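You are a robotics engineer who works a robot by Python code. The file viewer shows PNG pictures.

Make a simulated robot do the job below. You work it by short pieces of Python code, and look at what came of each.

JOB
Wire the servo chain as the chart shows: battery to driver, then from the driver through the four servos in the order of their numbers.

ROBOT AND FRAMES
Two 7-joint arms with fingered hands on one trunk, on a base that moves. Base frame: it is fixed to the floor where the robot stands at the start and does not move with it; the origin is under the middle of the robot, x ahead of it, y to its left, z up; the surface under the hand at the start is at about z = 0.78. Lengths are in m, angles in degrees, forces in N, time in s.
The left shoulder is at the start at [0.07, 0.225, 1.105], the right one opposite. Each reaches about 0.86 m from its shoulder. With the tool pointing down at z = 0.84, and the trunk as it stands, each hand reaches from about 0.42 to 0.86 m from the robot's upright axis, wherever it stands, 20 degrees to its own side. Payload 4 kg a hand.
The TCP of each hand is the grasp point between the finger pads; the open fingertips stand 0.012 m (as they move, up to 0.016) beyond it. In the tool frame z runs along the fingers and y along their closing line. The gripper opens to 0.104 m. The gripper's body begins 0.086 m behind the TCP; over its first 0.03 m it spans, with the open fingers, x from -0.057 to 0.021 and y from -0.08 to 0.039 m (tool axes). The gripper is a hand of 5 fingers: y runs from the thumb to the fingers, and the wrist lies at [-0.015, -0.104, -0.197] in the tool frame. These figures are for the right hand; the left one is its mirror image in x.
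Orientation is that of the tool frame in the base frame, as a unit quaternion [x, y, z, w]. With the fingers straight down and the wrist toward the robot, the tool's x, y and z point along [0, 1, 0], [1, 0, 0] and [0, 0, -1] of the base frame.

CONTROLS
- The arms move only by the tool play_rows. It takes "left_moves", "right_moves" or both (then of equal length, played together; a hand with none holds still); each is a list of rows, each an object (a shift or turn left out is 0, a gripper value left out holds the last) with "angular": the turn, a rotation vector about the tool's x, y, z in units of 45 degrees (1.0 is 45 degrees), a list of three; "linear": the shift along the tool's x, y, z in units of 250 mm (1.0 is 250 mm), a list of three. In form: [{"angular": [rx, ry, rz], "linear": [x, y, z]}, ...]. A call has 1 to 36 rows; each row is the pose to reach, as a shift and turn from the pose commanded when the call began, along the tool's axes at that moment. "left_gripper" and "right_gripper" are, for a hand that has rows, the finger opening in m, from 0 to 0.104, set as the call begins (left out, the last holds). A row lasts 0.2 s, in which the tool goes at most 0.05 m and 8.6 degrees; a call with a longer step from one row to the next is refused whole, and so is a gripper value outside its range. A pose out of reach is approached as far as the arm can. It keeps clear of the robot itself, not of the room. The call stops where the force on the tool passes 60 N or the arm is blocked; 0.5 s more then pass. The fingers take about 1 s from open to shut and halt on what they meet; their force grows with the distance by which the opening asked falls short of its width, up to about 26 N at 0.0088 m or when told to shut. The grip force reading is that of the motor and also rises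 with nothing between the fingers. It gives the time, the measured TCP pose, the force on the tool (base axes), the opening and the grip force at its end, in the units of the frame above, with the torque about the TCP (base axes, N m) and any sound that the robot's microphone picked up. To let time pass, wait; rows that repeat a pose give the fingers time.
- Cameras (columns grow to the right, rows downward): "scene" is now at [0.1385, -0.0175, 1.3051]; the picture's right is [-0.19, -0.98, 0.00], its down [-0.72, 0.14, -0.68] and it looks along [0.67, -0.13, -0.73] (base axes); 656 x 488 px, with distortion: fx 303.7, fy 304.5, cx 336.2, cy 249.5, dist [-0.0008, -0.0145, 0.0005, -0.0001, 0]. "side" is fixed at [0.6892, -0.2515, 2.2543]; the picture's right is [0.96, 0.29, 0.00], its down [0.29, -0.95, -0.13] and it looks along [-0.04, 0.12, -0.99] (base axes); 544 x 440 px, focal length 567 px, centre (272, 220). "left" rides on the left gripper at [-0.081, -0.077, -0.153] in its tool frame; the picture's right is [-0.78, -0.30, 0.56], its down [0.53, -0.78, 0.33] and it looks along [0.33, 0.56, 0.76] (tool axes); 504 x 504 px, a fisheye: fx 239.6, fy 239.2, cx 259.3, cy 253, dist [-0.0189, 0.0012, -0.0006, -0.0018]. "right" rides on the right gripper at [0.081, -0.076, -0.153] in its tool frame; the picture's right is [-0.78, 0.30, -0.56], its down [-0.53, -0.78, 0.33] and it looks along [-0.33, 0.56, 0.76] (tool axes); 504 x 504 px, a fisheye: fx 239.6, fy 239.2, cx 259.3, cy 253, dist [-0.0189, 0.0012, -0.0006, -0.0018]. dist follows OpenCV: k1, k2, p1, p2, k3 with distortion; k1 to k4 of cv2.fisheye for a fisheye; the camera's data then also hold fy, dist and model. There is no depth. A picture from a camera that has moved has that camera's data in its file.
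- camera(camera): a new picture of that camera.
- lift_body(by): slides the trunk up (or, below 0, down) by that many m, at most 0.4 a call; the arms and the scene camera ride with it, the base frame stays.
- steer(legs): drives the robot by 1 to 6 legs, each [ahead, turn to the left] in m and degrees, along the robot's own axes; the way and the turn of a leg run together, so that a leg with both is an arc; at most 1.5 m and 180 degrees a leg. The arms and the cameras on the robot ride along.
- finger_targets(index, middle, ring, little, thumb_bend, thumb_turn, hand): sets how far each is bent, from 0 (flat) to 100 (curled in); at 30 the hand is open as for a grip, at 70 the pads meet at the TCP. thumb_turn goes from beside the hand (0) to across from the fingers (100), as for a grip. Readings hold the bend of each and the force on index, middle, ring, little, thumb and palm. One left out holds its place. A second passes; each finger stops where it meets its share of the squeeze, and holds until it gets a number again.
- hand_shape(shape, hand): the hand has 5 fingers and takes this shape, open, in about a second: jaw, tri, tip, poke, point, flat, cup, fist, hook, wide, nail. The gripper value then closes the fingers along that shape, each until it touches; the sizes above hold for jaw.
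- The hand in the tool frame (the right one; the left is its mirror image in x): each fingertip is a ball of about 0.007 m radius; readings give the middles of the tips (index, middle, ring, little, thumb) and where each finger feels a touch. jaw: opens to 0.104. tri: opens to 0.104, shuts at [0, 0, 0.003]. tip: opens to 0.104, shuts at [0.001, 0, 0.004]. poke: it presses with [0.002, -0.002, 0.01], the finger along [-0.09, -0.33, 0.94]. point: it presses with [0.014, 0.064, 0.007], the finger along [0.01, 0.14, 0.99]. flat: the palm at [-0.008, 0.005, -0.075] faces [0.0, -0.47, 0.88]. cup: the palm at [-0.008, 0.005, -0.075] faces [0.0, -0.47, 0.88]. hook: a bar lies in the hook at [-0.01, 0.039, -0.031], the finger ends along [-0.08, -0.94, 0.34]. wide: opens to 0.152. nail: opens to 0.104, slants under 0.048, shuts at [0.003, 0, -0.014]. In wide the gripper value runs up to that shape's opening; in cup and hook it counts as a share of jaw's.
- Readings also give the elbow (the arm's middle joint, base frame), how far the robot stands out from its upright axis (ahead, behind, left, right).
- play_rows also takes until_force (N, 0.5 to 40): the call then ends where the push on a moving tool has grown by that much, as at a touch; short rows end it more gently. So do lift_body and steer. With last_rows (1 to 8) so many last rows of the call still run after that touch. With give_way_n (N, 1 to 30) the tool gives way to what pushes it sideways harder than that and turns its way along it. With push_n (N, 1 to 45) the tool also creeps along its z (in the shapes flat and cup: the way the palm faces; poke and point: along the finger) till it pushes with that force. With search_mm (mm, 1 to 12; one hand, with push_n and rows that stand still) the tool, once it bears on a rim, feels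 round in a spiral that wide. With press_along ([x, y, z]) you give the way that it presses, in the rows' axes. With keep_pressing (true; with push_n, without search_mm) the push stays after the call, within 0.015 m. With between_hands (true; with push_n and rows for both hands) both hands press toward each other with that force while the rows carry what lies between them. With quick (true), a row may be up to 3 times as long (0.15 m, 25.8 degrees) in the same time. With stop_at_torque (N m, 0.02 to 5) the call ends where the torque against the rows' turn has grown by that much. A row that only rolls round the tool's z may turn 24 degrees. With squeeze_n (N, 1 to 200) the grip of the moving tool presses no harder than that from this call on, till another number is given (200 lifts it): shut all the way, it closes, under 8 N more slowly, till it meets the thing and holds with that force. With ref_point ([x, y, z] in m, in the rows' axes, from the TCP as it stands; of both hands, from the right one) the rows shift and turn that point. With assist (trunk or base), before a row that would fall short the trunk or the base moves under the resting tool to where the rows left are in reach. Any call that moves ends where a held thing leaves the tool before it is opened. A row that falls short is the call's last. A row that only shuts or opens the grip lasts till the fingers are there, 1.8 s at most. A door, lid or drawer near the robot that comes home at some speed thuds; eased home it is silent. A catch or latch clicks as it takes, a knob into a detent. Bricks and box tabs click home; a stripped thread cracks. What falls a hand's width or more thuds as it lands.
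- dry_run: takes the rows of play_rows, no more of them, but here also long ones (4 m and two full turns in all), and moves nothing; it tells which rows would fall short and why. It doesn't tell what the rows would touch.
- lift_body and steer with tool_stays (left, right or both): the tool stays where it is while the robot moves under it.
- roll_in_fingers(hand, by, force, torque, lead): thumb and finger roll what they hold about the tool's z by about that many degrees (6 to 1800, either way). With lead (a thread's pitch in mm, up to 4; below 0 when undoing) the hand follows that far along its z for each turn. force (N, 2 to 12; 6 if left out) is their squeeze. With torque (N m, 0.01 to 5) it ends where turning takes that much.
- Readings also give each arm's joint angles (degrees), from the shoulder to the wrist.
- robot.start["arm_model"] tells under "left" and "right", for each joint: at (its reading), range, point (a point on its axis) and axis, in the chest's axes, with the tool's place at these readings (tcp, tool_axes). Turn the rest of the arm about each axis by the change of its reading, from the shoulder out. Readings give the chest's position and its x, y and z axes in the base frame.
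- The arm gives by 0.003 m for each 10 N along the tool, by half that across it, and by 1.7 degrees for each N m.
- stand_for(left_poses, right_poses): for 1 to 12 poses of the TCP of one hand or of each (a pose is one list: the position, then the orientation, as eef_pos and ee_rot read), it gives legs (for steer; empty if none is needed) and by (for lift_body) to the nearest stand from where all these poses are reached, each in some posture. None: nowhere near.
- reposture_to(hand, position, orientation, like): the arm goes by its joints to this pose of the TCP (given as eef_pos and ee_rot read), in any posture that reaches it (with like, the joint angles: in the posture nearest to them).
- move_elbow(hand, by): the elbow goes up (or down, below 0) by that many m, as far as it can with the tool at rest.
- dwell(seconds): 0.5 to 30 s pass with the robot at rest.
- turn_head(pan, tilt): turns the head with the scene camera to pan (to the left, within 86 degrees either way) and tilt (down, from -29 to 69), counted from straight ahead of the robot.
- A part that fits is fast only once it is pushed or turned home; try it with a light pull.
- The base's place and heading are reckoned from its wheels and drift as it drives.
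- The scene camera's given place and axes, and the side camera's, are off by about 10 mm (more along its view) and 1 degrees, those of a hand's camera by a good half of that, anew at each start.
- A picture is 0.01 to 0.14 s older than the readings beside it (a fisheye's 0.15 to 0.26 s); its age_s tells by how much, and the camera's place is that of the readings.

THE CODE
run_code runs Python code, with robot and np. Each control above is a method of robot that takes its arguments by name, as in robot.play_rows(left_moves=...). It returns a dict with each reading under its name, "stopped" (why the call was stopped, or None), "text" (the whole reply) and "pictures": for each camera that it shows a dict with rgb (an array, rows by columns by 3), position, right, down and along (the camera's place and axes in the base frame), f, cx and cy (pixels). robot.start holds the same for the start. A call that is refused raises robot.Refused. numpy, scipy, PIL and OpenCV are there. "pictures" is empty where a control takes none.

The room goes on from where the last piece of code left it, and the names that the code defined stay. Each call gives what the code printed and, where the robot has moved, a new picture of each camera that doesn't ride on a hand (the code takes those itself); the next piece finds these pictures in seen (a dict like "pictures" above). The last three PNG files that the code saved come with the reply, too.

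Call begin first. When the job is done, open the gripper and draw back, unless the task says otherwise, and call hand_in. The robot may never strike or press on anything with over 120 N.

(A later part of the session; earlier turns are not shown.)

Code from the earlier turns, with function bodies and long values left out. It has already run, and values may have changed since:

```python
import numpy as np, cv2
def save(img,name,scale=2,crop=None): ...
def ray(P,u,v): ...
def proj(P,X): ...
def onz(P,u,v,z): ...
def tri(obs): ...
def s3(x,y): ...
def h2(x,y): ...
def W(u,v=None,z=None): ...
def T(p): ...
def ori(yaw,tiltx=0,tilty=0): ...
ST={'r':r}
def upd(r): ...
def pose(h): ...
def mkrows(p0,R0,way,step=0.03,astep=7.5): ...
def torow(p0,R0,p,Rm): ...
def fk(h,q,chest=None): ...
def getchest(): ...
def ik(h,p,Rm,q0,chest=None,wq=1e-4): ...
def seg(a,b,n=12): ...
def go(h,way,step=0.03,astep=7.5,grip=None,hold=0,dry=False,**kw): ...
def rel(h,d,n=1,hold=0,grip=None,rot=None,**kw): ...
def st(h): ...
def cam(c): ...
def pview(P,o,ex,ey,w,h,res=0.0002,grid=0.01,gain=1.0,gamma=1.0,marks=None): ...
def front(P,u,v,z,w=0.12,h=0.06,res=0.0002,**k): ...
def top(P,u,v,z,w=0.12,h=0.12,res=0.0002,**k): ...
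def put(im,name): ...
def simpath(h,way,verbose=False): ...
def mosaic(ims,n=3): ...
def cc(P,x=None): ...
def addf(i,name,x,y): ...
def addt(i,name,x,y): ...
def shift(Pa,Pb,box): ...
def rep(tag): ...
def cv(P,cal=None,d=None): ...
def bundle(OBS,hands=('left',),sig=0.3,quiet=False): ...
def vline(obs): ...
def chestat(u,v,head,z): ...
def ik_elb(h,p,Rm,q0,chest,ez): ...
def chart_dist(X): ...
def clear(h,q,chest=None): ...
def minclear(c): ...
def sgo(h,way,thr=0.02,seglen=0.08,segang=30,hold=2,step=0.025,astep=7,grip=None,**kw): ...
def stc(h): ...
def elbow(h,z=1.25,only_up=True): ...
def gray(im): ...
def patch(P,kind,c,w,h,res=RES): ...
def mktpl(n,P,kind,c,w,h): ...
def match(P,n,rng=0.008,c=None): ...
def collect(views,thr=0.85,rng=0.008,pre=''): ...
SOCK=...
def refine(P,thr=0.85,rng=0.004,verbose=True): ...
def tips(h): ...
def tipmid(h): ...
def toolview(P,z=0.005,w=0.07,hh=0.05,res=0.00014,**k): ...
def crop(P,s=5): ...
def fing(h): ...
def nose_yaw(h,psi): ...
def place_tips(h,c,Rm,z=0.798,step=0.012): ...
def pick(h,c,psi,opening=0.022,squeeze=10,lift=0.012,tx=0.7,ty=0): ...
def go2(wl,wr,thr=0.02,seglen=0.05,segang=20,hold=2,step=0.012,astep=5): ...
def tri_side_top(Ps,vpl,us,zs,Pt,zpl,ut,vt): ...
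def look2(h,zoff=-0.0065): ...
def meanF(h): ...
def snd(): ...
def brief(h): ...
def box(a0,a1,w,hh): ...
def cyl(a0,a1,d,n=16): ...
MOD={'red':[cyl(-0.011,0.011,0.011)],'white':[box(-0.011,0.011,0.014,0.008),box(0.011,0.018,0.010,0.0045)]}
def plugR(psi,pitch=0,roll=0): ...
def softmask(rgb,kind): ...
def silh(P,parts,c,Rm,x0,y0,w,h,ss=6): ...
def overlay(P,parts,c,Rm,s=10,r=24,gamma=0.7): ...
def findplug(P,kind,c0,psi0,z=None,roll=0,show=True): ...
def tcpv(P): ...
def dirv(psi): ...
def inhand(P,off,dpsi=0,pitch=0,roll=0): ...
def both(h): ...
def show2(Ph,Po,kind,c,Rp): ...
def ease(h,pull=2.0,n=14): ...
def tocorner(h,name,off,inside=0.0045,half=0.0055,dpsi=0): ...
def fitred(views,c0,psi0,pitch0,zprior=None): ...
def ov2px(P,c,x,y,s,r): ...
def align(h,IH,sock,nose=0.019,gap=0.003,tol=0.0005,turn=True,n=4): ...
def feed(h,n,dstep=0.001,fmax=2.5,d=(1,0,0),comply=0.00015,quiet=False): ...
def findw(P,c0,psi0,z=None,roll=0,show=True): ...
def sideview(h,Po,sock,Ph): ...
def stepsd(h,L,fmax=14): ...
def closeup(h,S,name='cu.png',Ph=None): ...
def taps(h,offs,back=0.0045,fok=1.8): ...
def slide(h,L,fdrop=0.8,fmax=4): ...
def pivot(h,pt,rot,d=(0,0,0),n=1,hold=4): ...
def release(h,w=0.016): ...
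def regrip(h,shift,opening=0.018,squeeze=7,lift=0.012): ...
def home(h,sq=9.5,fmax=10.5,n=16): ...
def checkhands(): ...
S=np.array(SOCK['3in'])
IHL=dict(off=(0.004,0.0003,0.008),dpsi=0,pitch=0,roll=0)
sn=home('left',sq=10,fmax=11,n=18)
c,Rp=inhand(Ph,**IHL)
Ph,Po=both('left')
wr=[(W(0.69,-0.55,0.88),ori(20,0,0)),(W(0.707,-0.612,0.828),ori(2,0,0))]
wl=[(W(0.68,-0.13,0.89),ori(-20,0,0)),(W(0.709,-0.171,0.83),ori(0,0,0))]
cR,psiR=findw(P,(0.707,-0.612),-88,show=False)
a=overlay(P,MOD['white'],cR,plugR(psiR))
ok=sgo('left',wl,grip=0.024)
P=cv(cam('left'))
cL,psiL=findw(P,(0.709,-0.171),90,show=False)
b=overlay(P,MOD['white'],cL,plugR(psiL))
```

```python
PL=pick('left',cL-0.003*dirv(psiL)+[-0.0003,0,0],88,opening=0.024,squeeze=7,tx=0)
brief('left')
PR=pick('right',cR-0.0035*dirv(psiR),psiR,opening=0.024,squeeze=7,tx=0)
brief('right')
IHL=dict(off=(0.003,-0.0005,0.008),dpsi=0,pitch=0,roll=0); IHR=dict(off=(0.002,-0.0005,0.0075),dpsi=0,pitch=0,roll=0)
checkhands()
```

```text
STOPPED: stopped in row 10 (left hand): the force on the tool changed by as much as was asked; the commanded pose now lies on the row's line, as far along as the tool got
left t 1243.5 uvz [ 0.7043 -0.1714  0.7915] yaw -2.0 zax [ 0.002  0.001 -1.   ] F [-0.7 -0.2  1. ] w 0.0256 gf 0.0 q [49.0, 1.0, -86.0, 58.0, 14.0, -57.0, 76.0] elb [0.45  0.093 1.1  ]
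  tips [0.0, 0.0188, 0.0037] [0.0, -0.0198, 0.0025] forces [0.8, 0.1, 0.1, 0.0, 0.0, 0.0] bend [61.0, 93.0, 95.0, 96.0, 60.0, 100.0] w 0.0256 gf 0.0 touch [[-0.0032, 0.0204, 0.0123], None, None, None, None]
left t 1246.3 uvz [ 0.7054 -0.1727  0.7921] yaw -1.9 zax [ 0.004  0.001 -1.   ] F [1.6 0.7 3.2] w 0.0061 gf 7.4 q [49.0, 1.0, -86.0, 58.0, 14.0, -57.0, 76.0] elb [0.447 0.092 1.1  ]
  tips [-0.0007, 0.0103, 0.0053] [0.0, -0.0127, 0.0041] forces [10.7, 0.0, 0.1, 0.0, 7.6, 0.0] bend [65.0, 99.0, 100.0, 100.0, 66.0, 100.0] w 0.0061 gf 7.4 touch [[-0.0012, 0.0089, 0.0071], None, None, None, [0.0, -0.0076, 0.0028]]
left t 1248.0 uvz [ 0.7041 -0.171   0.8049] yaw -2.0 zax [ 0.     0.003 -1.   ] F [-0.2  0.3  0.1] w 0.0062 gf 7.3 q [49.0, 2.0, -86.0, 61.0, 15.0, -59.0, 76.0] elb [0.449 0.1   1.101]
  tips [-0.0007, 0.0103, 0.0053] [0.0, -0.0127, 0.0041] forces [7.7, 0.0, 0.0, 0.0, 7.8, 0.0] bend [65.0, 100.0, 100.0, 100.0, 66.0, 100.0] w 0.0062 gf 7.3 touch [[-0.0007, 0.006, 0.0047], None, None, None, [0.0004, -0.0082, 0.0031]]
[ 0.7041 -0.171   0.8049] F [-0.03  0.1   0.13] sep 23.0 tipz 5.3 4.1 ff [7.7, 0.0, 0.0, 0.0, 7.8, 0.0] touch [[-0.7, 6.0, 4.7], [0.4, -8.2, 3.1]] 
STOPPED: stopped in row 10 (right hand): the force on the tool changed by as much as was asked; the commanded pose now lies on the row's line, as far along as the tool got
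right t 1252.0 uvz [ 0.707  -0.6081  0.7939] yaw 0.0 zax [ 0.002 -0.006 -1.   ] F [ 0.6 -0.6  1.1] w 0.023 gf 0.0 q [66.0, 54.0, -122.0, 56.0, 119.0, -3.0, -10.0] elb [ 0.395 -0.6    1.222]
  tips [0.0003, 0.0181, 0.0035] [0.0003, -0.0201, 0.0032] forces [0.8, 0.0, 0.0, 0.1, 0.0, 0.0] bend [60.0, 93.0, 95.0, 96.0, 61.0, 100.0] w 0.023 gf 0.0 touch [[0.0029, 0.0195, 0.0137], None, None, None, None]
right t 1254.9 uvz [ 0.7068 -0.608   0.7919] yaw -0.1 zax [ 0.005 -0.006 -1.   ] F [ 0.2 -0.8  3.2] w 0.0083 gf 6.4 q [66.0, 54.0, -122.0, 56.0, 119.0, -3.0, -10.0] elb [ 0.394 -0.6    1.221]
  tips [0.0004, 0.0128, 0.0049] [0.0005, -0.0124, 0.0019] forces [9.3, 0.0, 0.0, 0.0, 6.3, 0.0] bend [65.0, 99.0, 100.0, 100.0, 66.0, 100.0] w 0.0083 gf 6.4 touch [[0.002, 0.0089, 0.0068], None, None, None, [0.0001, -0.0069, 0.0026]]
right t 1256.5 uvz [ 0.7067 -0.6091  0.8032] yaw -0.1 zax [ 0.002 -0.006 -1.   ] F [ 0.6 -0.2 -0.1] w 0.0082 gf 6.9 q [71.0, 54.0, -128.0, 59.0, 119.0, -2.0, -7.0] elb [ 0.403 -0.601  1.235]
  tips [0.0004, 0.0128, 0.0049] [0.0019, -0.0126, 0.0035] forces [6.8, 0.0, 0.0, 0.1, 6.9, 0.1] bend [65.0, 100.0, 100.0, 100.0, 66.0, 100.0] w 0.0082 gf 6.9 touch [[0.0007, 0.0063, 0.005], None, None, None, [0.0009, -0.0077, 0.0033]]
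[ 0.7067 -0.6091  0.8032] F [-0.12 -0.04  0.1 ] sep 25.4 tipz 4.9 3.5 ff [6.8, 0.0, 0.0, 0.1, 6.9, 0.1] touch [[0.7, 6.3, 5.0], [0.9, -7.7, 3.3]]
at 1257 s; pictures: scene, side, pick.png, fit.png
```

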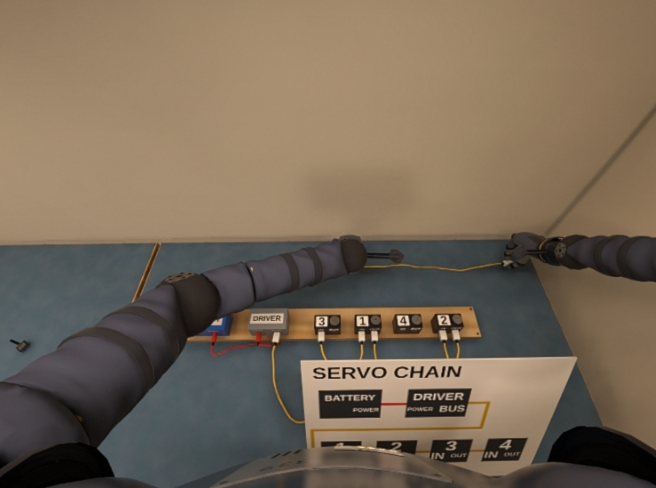

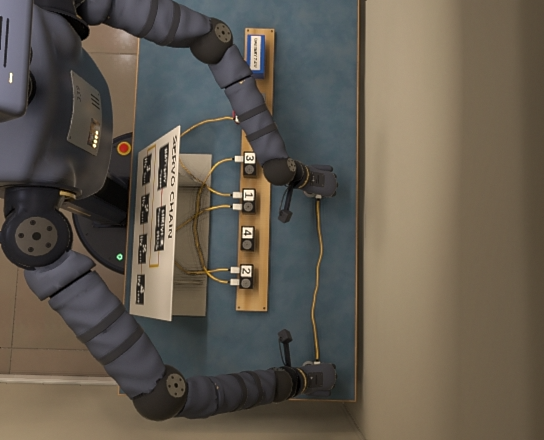

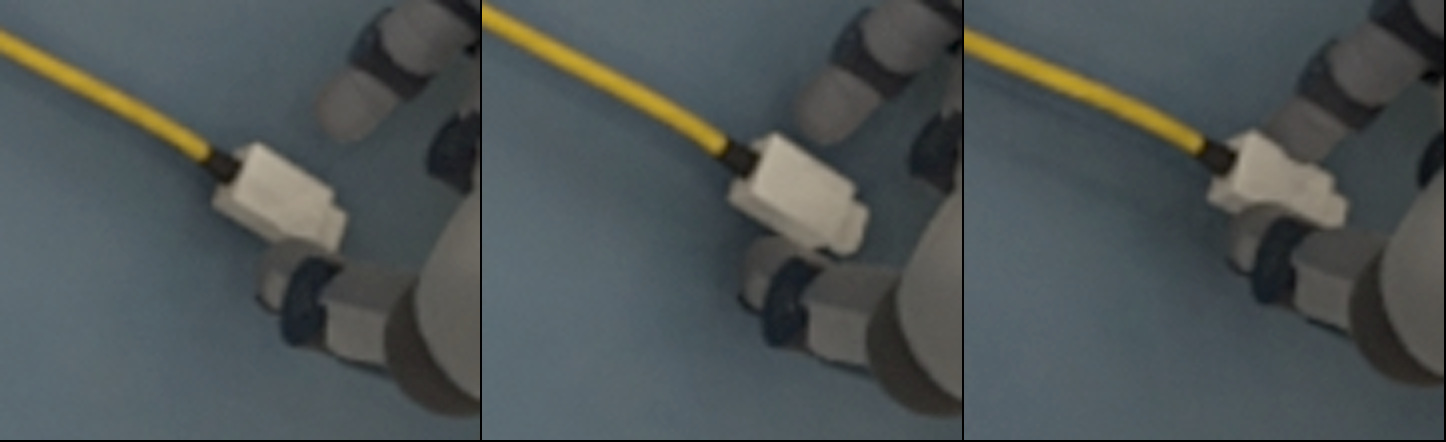

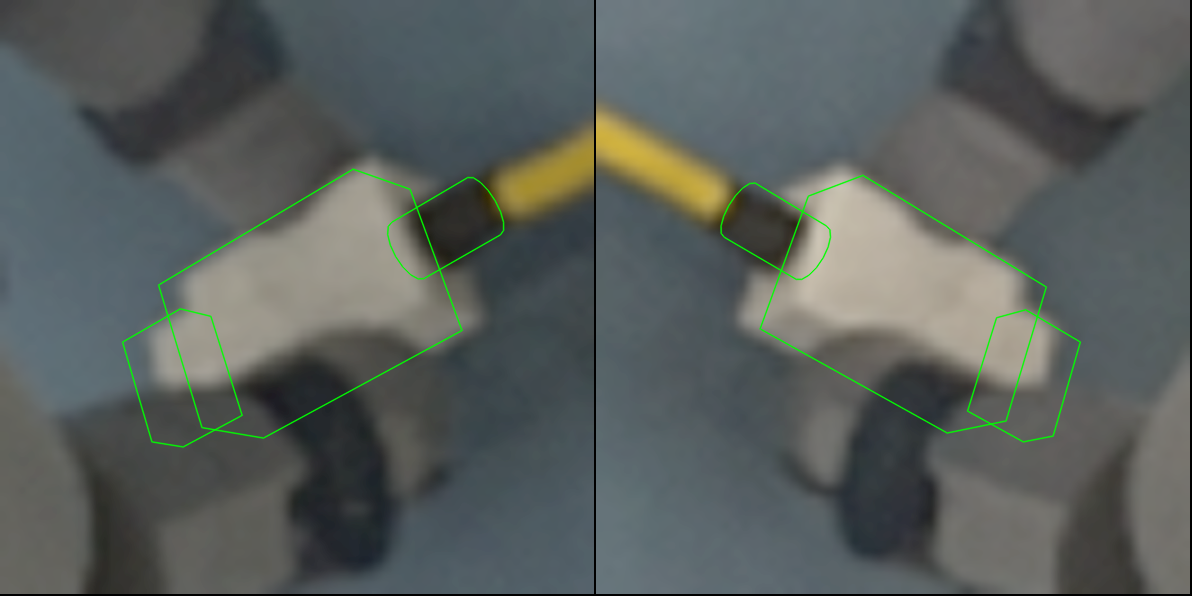

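```python
IHL=dict(off=(0.001,0.0002,0.008),dpsi=0,pitch=0,roll=0); IHR=dict(off=(0.0,-0.0007,0.0075),dpsi=0,pitch=0,roll=0)
path=[((W(0.695,-0.16,0.87),ori(-15,0,0)),(W(0.695,-0.57,0.87),ori(20,0,0))),
      ((W(0.64,-0.125,0.96),ori(-55,0,0)),(W(0.64,-0.475,0.96),ori(55,0,0))),
      ((W(0.58,-0.12,0.99),ori(-90,0,0)),(W(0.58,-0.415,0.99),ori(90,0,0))),
      ((W(0.53,-0.12,0.97),ori(-90,0,0)),(W(0.535,-0.405,0.97),ori(90,0,0)))]
for a,b in path:
    ok=go2(a,b); print(ok); brief('left'); brief('right')
    if not ok: break
put(mosaic([cam('left')['rgb'],cam('right')['rgb']],2),'a.png')
checkhands()
```

```text
True
[ 0.6947 -0.1606  0.8674] F [-0.11 -0.37 -0.08] sep 24.2 tipz 5.2 2.4 ff [7.4, 0.0, 0.1, 0.0, 7.2, 0.0] touch [[-1.3, 7.5, 4.3], [-1.3, -6.8, 3.0]] 
[ 0.6955 -0.5707  0.8715] F [-0.22  0.31 -0.05] sep 25.4 tipz 4.9 3.5 ff [6.9, 0.0, 0.0, 0.0, 6.9, 0.0] touch [[1.6, 7.1, 4.3], [1.2, -7.0, 2.6]] 
True
[ 0.6405 -0.1252  0.9605] F [-0.16  0.12  0.05] sep 23.4 tipz 5.6 2.3 ff [7.7, 0.0, 0.1, 0.0, 7.6, 0.0] touch [[-1.1, 7.1, 4.8], [-1.6, -6.9, 3.2]] 
[ 0.6404 -0.474   0.9588] F [-0.18  0.1   0.02] sep 23.7 tipz 5.6 2.3 ff [7.0, 0.1, 0.0, 0.0, 7.0, 0.0] touch [[1.5, 7.3, 5.1], [-0.2, -6.4, 2.6]] 
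True
[ 0.5803 -0.1188  0.99  ] F [-0.36  0.43 -0.36] sep 23.4 tipz 5.6 2.3 ff [7.6, 0.1, 0.0, 0.0, 7.6, 0.0] touch [[-1.5, 7.2, 5.6], [-1.5, -7.2, 2.4]] 
[ 0.5797 -0.4128  0.9891] F [-0.46  0.19 -0.24] sep 23.5 tipz 4.9 1.5 ff [6.8, 0.0, 0.0, 0.0, 6.9, 0.1] touch [[-0.2, 7.8, 4.9], [-0.2, -7.2, 3.2]] 
True
[ 0.5281 -0.1193  0.9706] F [ 0.13 -0.22  0.06] sep 23.4 tipz 5.6 2.3 ff [7.8, 0.0, 0.1, 0.0, 7.6, 0.0] touch [[-1.8, 7.3, 4.6], [-1.2, -6.9, 2.7]] 
[ 0.5348 -0.4058  0.9725] F [-0.26 -0.07 -0.31] sep 24.7 tipz 4.7 1.5 ff [6.9, 0.0, 0.0, 0.1, 7.0, 0.0] touch [[0.7, 8.4, 4.2], [0.2, -5.5, 2.5]]
at 1270 s; pictures: scene, side, a.png, fit.png
```

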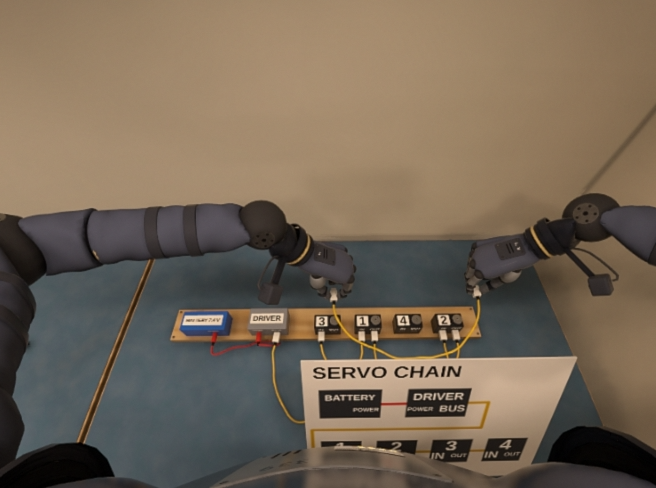

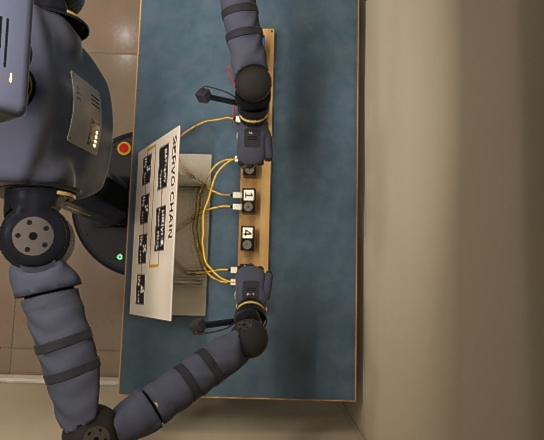

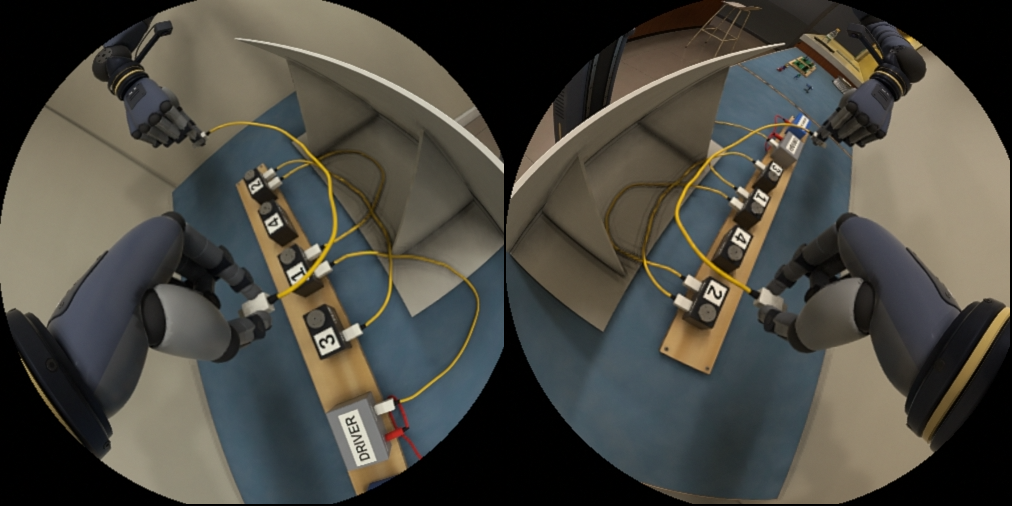

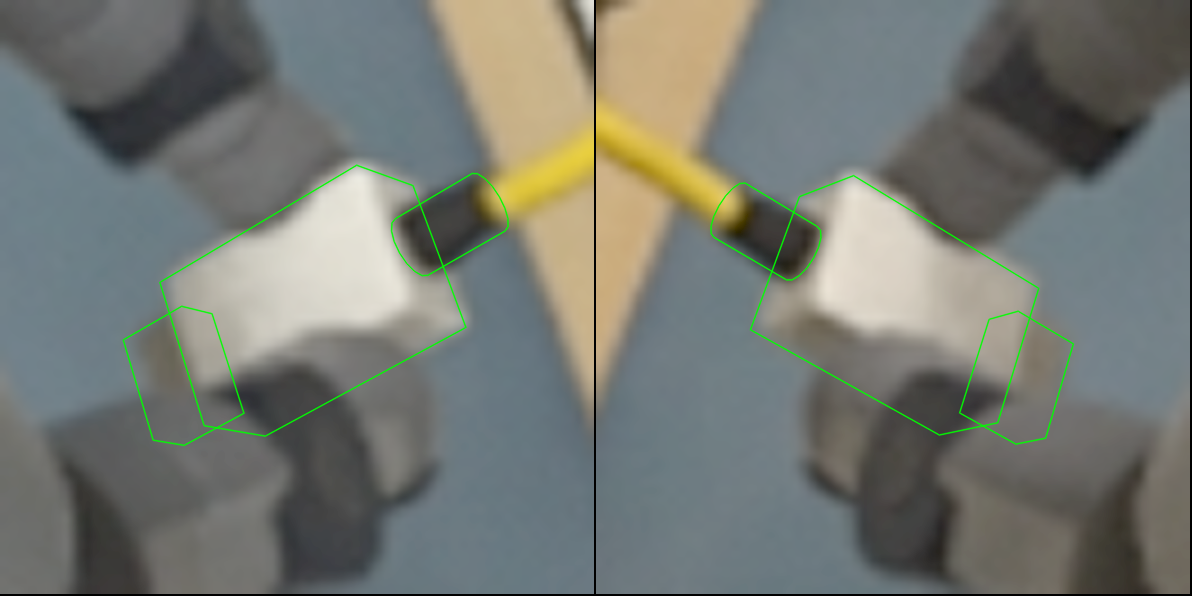

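```python
S=np.array(SOCK['3out']); print(S)
ok=go2((W(0.53,-0.12,0.915),ori(-90,0,0)),(W(0.535,-0.39,0.915),ori(90,0,0)),thr=0.012); print(ok)
if ok: ok=go2((W(0.522,-0.1197,0.866),ori(-90,0,0)),(W(0.53,-0.385,0.878),ori(90,0,0)),thr=0.012); print(ok)
if ok: ok=sgo('left',(W(0.491,-0.1197,0.855),ori(-90,0,0)),thr=0.008,step=0.008); print(ok)
st('left'); brief('left'); print(clear('left',ST['r']['left_joint angles']))
Ph,Po=both('left'); c,Rp=inhand(Ph,**IHL); print(c); show2(Ph,Po,'whitefull',c,Rp)
put(mosaic([Ph['rgb'],Po['rgb']],2),'a.png')
```

```text
[ 0.5088 -0.1197  0.818 ]
True
True
True
left t 1276.9 uvz [ 0.4911 -0.1208  0.8535] yaw -90.0 zax [ 0.004 -0.001 -1.   ] F [-0.3 -0.  -0.2] w 0.0055 gf 7.1 q [57.0, 32.0, -101.0, 104.0, 65.0, -36.0, -17.0] elb [0.439 0.266 1.16 ]
[ 0.4911 -0.1208  0.8535] F [-0.26 -0.11  0.28] sep 23.4 tipz 5.6 2.3 ff [7.6, 0.0, 0.0, 0.1, 7.6, 0.0] touch [[-2.1, 7.4, 5.1], [-0.4, -7.0, 3.1]] 
{'up': (0.266, 0.334), 'fore': (0.088, 0.275), 'wrist': (0.081, 0.271), 'cam': (0.017, 0.383)}
[ 0.4935 -0.1205  0.8454]
at 1277 s; pictures: scene, side, fit.png, a.png
```

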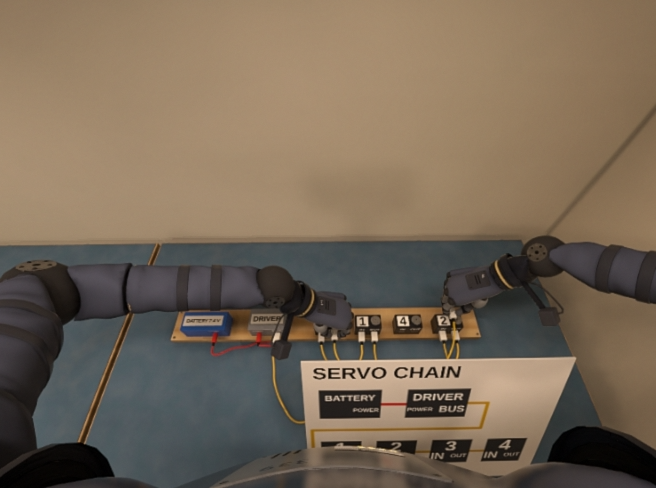

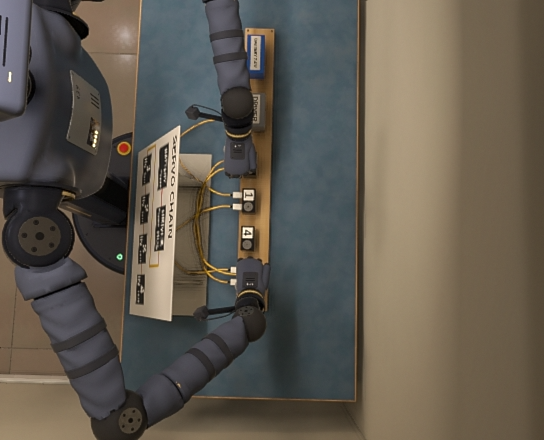

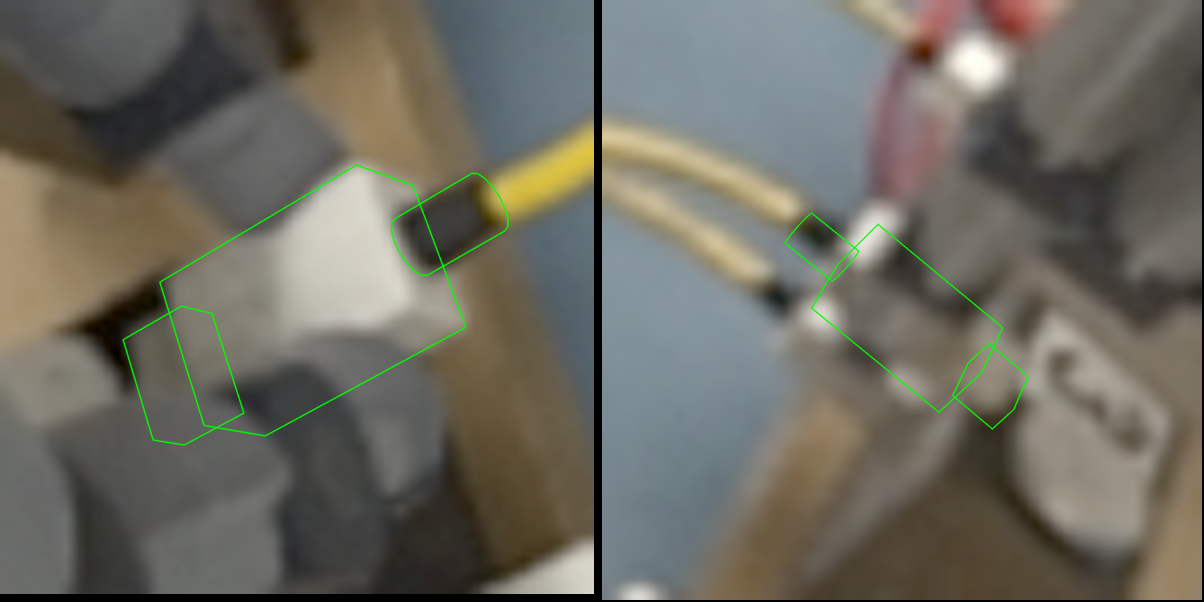

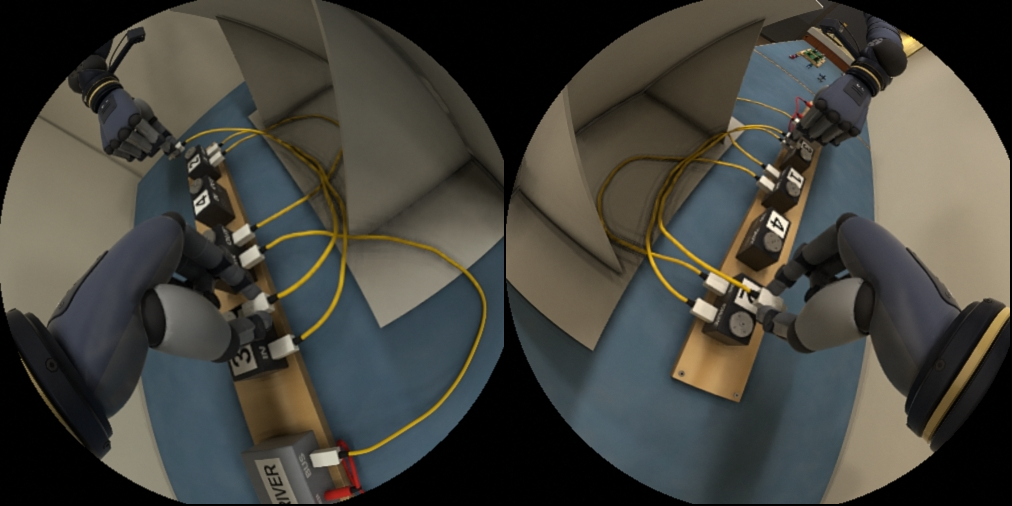

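```python
r=rel('left',[-0.008,0.0005,-0.006],n=3,hold=1,until_force=3); brief('left')
r=rel('left',[0,0,-0.021],n=6,hold=3,until_force=2.5); brief('left')
P=align('left',IHL,S,nose=0.018,gap=0.003)
Ph,Po=both('left'); c,Rp=inhand(Ph,**IHL); print(c); show2(Ph,Po,'whitefull',c,Rp); closeup('left',S,Ph=Ph); brief('left')
```

```text
[ 0.4836 -0.1202  0.8503] F None sep 23.4 tipz 5.6 2.3 ff [7.5, 0.0, 0.0, 0.0, 7.6, 0.0] touch [[-1.9, 7.2, 4.7], [-0.5, -6.5, 3.2]] 
[ 0.4823 -0.1199  0.829 ] F [-0.27 -0.13 -0.18] sep 23.4 tipz 5.6 2.3 ff [7.6, 0.0, 0.0, 0.0, 7.6, 0.0] touch [[-1.2, 6.4, 4.8], [-1.1, -6.8, 4.0]] 
nose [ 0.506  -0.1192  0.8183] err [-0.2 -0.5 -0.3] turn [0. 0. 0.]
[ 0.488  -0.1192  0.8182]
[ 0.4882 -0.1183  0.8262] F [ 0.09 -0.01  0.27] sep 23.4 tipz 5.6 2.3 ff [7.5, 0.0, 0.1, 0.1, 7.5, 0.1] touch [[-1.0, 6.7, 4.7], [-1.3, -6.6, 2.9]]
at 1282 s; pictures: scene, side, fit.png, cu.png
```

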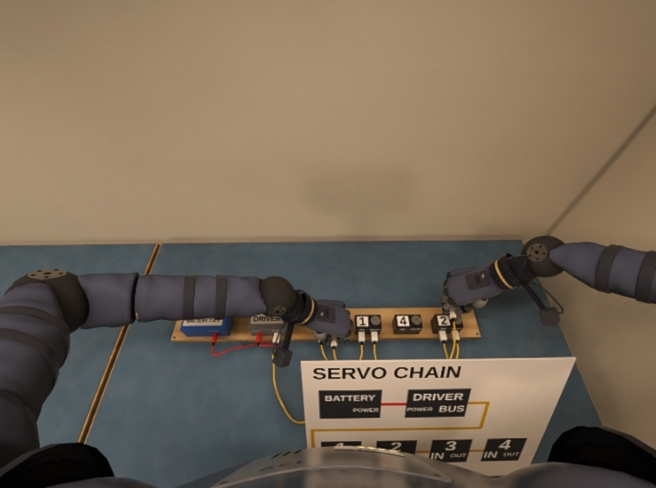

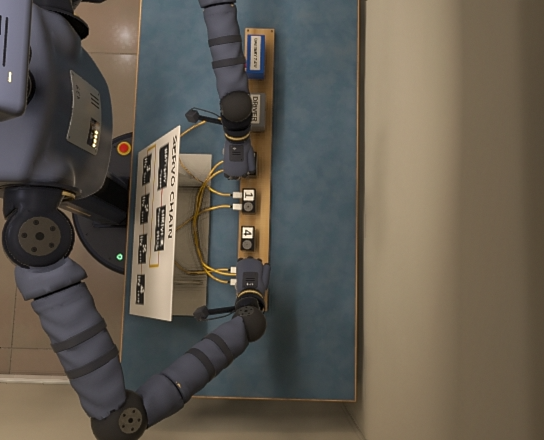

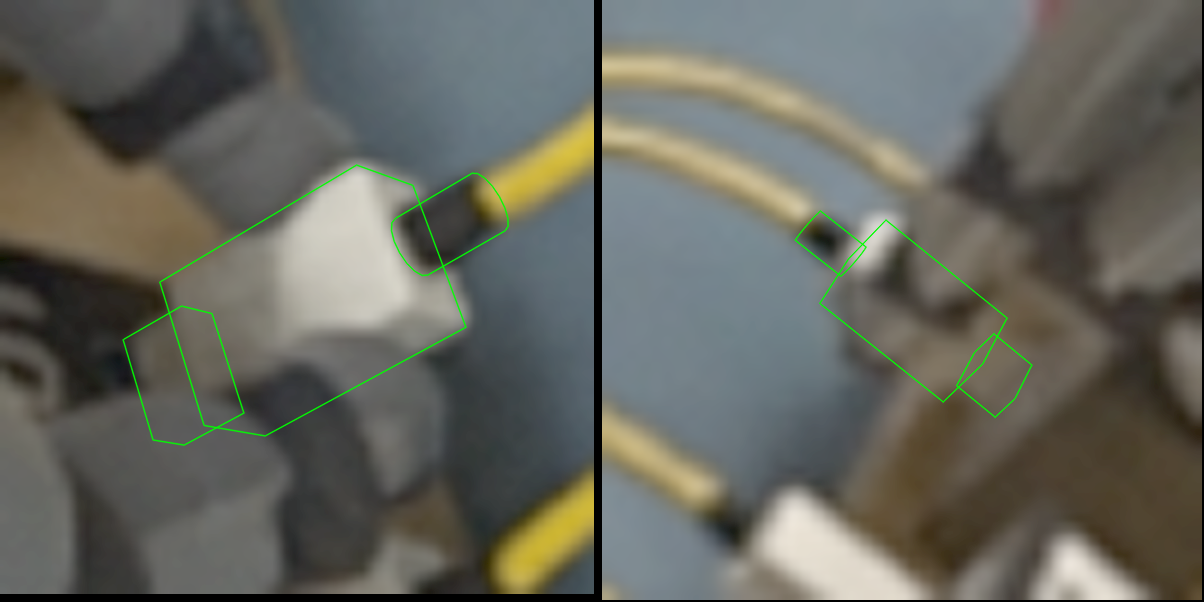

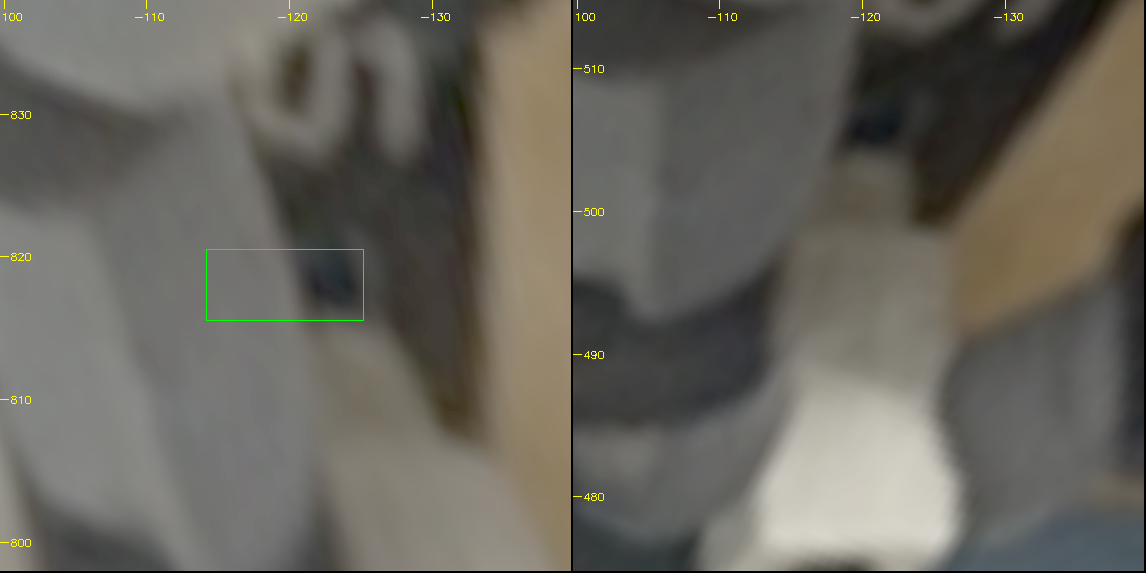

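```python
sn=stepsd('left',[(1,0,0)]*10,fmax=1.8)
Ph=closeup('left',S,'cu0.png'); c,Rp=inhand(Ph,**IHL); print(c,c+0.018*Rp[:,0])
sn=stepsd('left',[(0.5,0,0.6),(0,-0.8,0),(0.5,0,-0.6),(0,0.8,0),(0.5,0.8,0),(0,0,-0.5),(0.5,-0.8,0),(0.5,0,0.3)],fmax=4.8)
Ph,Po=both('left'); c,Rp=inhand(Ph,**IHL); print(c,c+0.018*Rp[:,0]); closeup('left',S,Ph=Ph); brief('left')
```

```text
(1, 0, 0) [ 0.4885 -0.1194  0.8253] [-0.14 -0.31 -0.42] [7.7, 0.0, 0.0, 0.0, 7.6, 0.0] 
(1, 0, 0) [ 0.49   -0.1184  0.8269] [ 0.35  0.01 -0.16] [8.0, 0.0, 0.1, 0.0, 8.0, 0.1] 
(1, 0, 0) [ 0.4911 -0.1188  0.8258] [-1.04  0.07  0.01] [8.3, 0.1, 0.0, 0.0, 7.9, 0.0] 
(1, 0, 0) [ 0.4904 -0.1193  0.8253] [-1.38 -0.48  0.15] [8.0, 0.1, 0.1, 0.0, 7.4, 0.1] 
(1, 0, 0) [ 0.4909 -0.1189  0.8255] [-1.72 -1.03 -0.3 ] [8.3, 0.0, 0.0, 0.0, 7.4, 0.1] 
[ 0.4922 -0.1193  0.8178] [ 0.5102 -0.1193  0.8178]
(0.5, 0, 0.6) [ 0.4916 -0.1184  0.8266] [-1.96 -0.43 -0.13] [8.0, 0.1, 0.1, 0.0, 7.6, 0.0] 
(0, -0.8, 0) [ 0.4918 -0.1185  0.8265] [-2.7  -0.65 -0.23] [8.0, 0.0, 0.1, 0.0, 7.8, 0.0] 
(0.5, 0, -0.6) [ 0.4919 -0.1187  0.8265] [-3.42 -0.45  0.51] [7.6, 0.0, 0.0, 0.0, 7.7, 0.1] 
(0, 0.8, 0) [ 0.4919 -0.1187  0.8265] [-3.17 -0.2   0.59] [7.6, 0.1, 0.0, 0.0, 7.7, 0.0] 
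(0.5, 0.8, 0) [ 0.4917 -0.1181  0.8265] [-2.85 -0.33 -0.08] [8.0, 0.0, 0.1, 0.1, 7.7, 0.0] 
(0, 0, -0.5) [ 0.4917 -0.118   0.8265] [-3.16 -0.54  0.62] [8.0, 0.0, 0.0, 0.0, 7.6, 0.0] 
(0.5, -0.8, 0) [ 0.4923 -0.1189  0.8256] [-4.17  0.18  0.78] [7.9, 0.1, 0.2, 0.1, 7.9, 0.0] 
(0.5, 0, 0.3) [ 0.4923 -0.1189  0.8256] [-4.52  0.3   1.05] [7.8, 0.1, 0.1, 0.0, 8.0, 0.0] 
[ 0.4935 -0.1192  0.8179] [ 0.5115 -0.1193  0.8179]
[ 0.4923 -0.1189  0.8256] F [-4.52  0.3   1.05] sep 23.6 tipz 5.6 3.3 ff [7.8, 0.1, 0.1, 0.0, 8.0, 0.0] touch [[-1.0, 7.1, 4.5], [-0.1, -6.6, 3.1]]
at 1294 s; pictures: scene, side, cu0.png, cu.png
```

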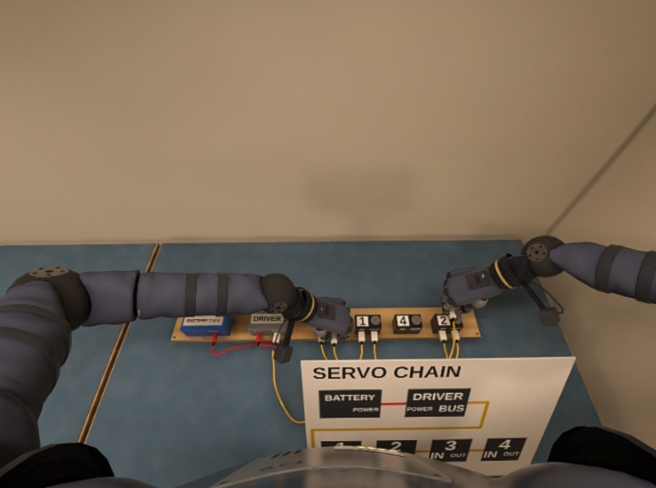

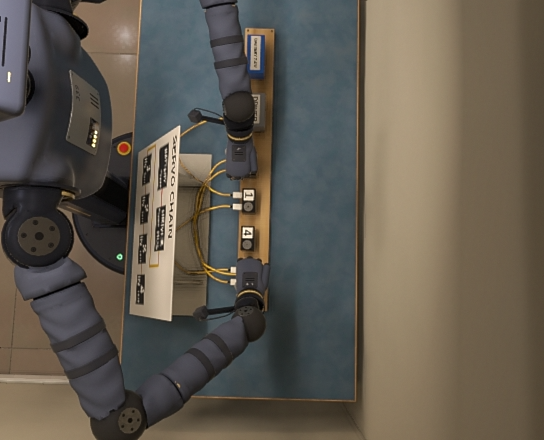

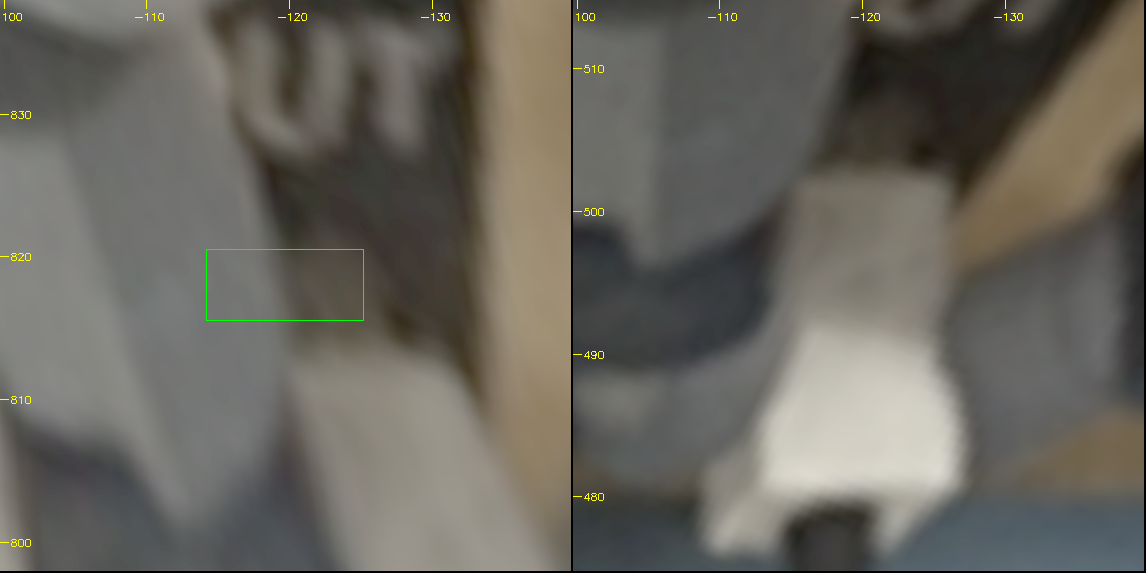

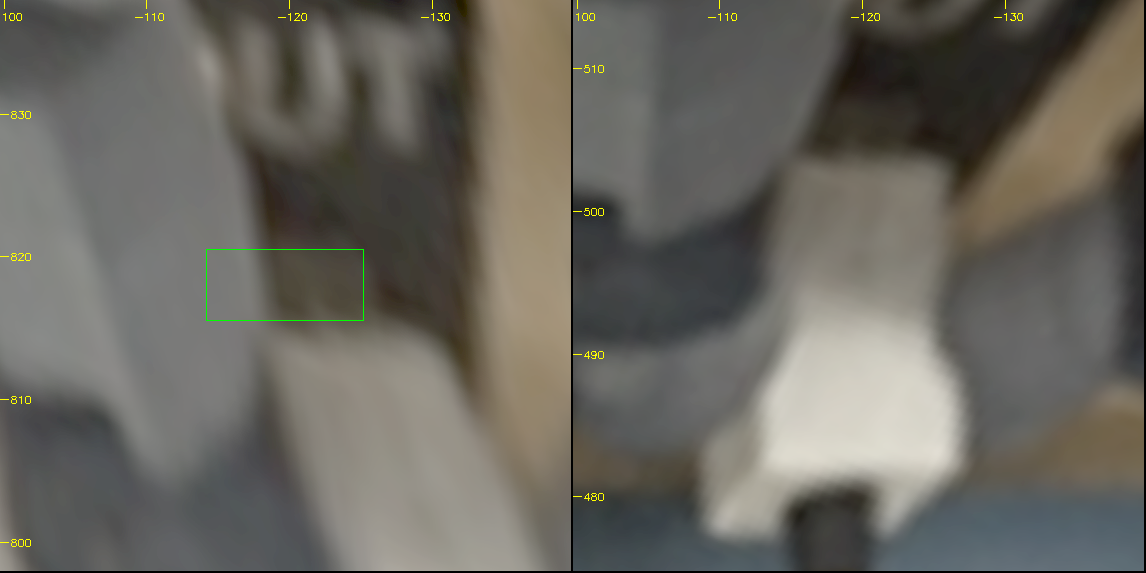

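```python
sn=home('left',sq=10,fmax=11,n=16)
Ph,Po=both('left'); c,Rp=inhand(Ph,**IHL); print(sn,c); closeup('left',S,Ph=Ph); brief('left')
```

```text
[ 0.4928 -0.1186  0.8256] F [-4.66  0.33  0.67] sep 23.6 tipz 4.5 3.3 ff [10.9, 0.0, 0.1, 0.0, 11.2, 0.0] touch [[-2.3, 7.2, 4.7], [-0.3, -6.8, 2.9]] 
(0.9, 0, 0) [ 0.4933 -0.1168  0.8243] [-5.72  0.55  1.41] [11.1, 0.0, 0.0, 0.0, 11.4, 0.0] 
(0.9, 0, 0) [ 0.4933 -0.1168  0.8244] [-5.97  0.29  1.2 ] [10.9, 0.0, 0.0, 0.0, 11.3, 0.0] 
(0.9, 0, 0) [ 0.4946 -0.119   0.8262] [-6.7 -0.1  1.3] [11.6, 0.1, 0.0, 0.1, 11.5, 0.1] 
(0.9, 0, 0) [ 0.4946 -0.1193  0.8275] [-6.8  -0.14  1.06] [11.6, 0.1, 0.1, 0.1, 11.5, 0.0] 
(0.9, 0, 0) [ 0.4947 -0.1191  0.827 ] [-7.49 -1.03  1.47] [11.9, 0.1, 0.1, 0.0, 12.1, 0.0] 
(0.9, 0, 0) [ 0.495  -0.1191  0.8274] [-8.26 -0.76  1.25] [12.1, 0.0, 0.0, 0.1, 11.6, 0.0] 
(0.9, 0, 0) [ 0.4954 -0.1198  0.8265] [-9.22 -0.81  1.71] [12.0, 0.0, 0.1, 0.0, 11.8, 0.1] 
(0.9, 0, 0) [ 0.4958 -0.1199  0.8262] [-9.97 -0.93  1.68] [11.7, 0.1, 0.1, 0.0, 11.3, 0.0] 
(0, -1, 0) [ 0.4957 -0.1195  0.826 ] [-9.69  0.27  1.87] [10.6, 0.1, 0.0, 0.0, 11.8, 0.1] 
(0, 1, 0) [ 0.4958 -0.1192  0.8263] [-8.81 -0.37  0.94] [11.0, 0.1, 0.0, 0.0, 11.2, 0.0] 
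(0.9, 0, 0) [ 0.4959 -0.1191  0.826 ] [-10.34  -0.24   1.95] [10.8, 0.0, 0.1, 0.0, 11.0, 0.1] 
(0, 1, 0) [ 0.4973 -0.1183  0.8269] [-10.37  -1.28   1.54] [11.6, 0.0, 0.1, 0.0, 10.5, 0.0] 
(0, -1, 0) [ 0.4971 -0.1182  0.8266] [-9.52 -1.17  1.85] [11.3, 0.0, 0.1, 0.1, 10.6, 0.1] 
(0, 0, -0.8) [ 0.497  -0.1181  0.8256] [-10.51   0.46   2.31] [10.5, 0.1, 0.1, 0.0, 11.3, 0.0] 
(0, 0, 0.8) [ 0.497  -0.1179  0.826 ] [-9.71 -0.55  0.74] [10.9, 0.1, 0.0, 0.0, 10.8, 0.0] 
(0, -1, 0) [ 0.497  -0.1181  0.8261] [-9.21  0.04  1.09] [10.4, 0.0, 0.0, 0.1, 11.0, 0.0] 
False [ 0.4977 -0.1198  0.8187]
[ 0.497  -0.1181  0.8261] F [-9.21  0.04  1.09] sep 22.9 tipz 4.5 3.6 ff [10.4, 0.0, 0.0, 0.1, 11.0, 0.0] touch [[-2.2, 6.9, 4.7], [-1.0, -7.6, 3.8]]
at 1310 s; pictures: scene, side, cu.png
```

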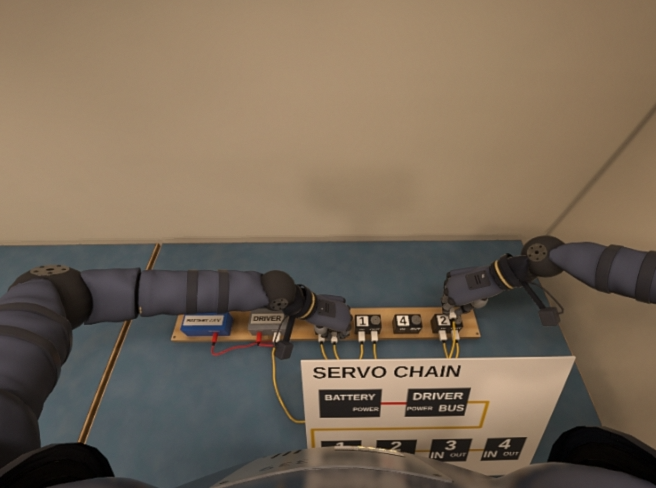

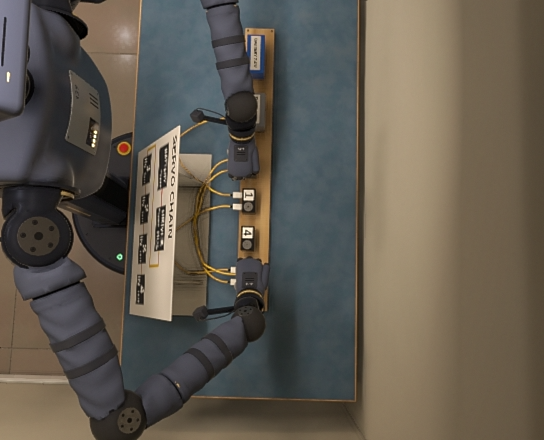

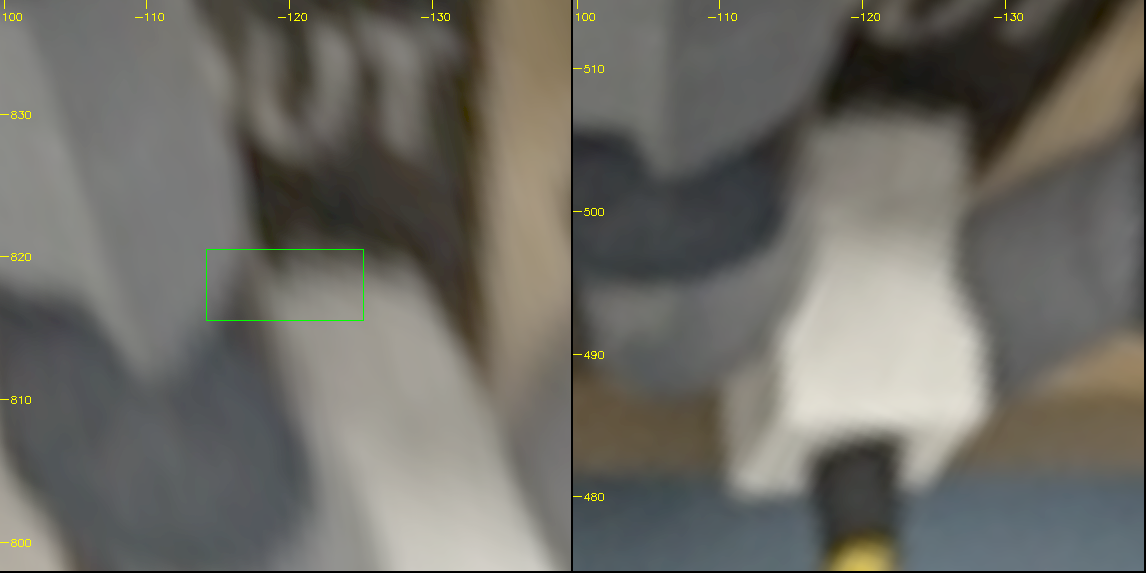

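```python
sn=stepsd('left',[(0,0.3,-1.0),(0.8,0,-0.3),(0.8,0,0),(0,0.8,0),(0.6,0,0),(0,-0.8,0)],fmax=12.5)
Ph,Po=both('left'); c,Rp=inhand(Ph,**IHL); print(sn,c); closeup('left',S,Ph=Ph); brief('left')
```

```text
(0, 0.3, -1.0) [ 0.4964 -0.1194  0.8249] [-9.08  0.92  1.96] [10.3, 0.1, 0.1, 0.0, 11.4, 0.1] 
(0.8, 0, -0.3) [ 0.4982 -0.119   0.825 ] [-7.62  1.27  2.37] [9.9, 0.0, 0.0, 0.1, 11.2, 0.0] ['heard: snap']
True [ 0.5001 -0.12    0.8169]
[ 0.4982 -0.119   0.825 ] F [-7.62  1.27  2.37] sep 22.8 tipz 4.5 3.5 ff [9.9, 0.0, 0.0, 0.1, 11.2, 0.0] touch [[-1.7, 6.7, 5.0], [0.2, -8.0, 2.8]] ['heard: snap']
at 1312 s; pictures: scene, side, cu.png
```

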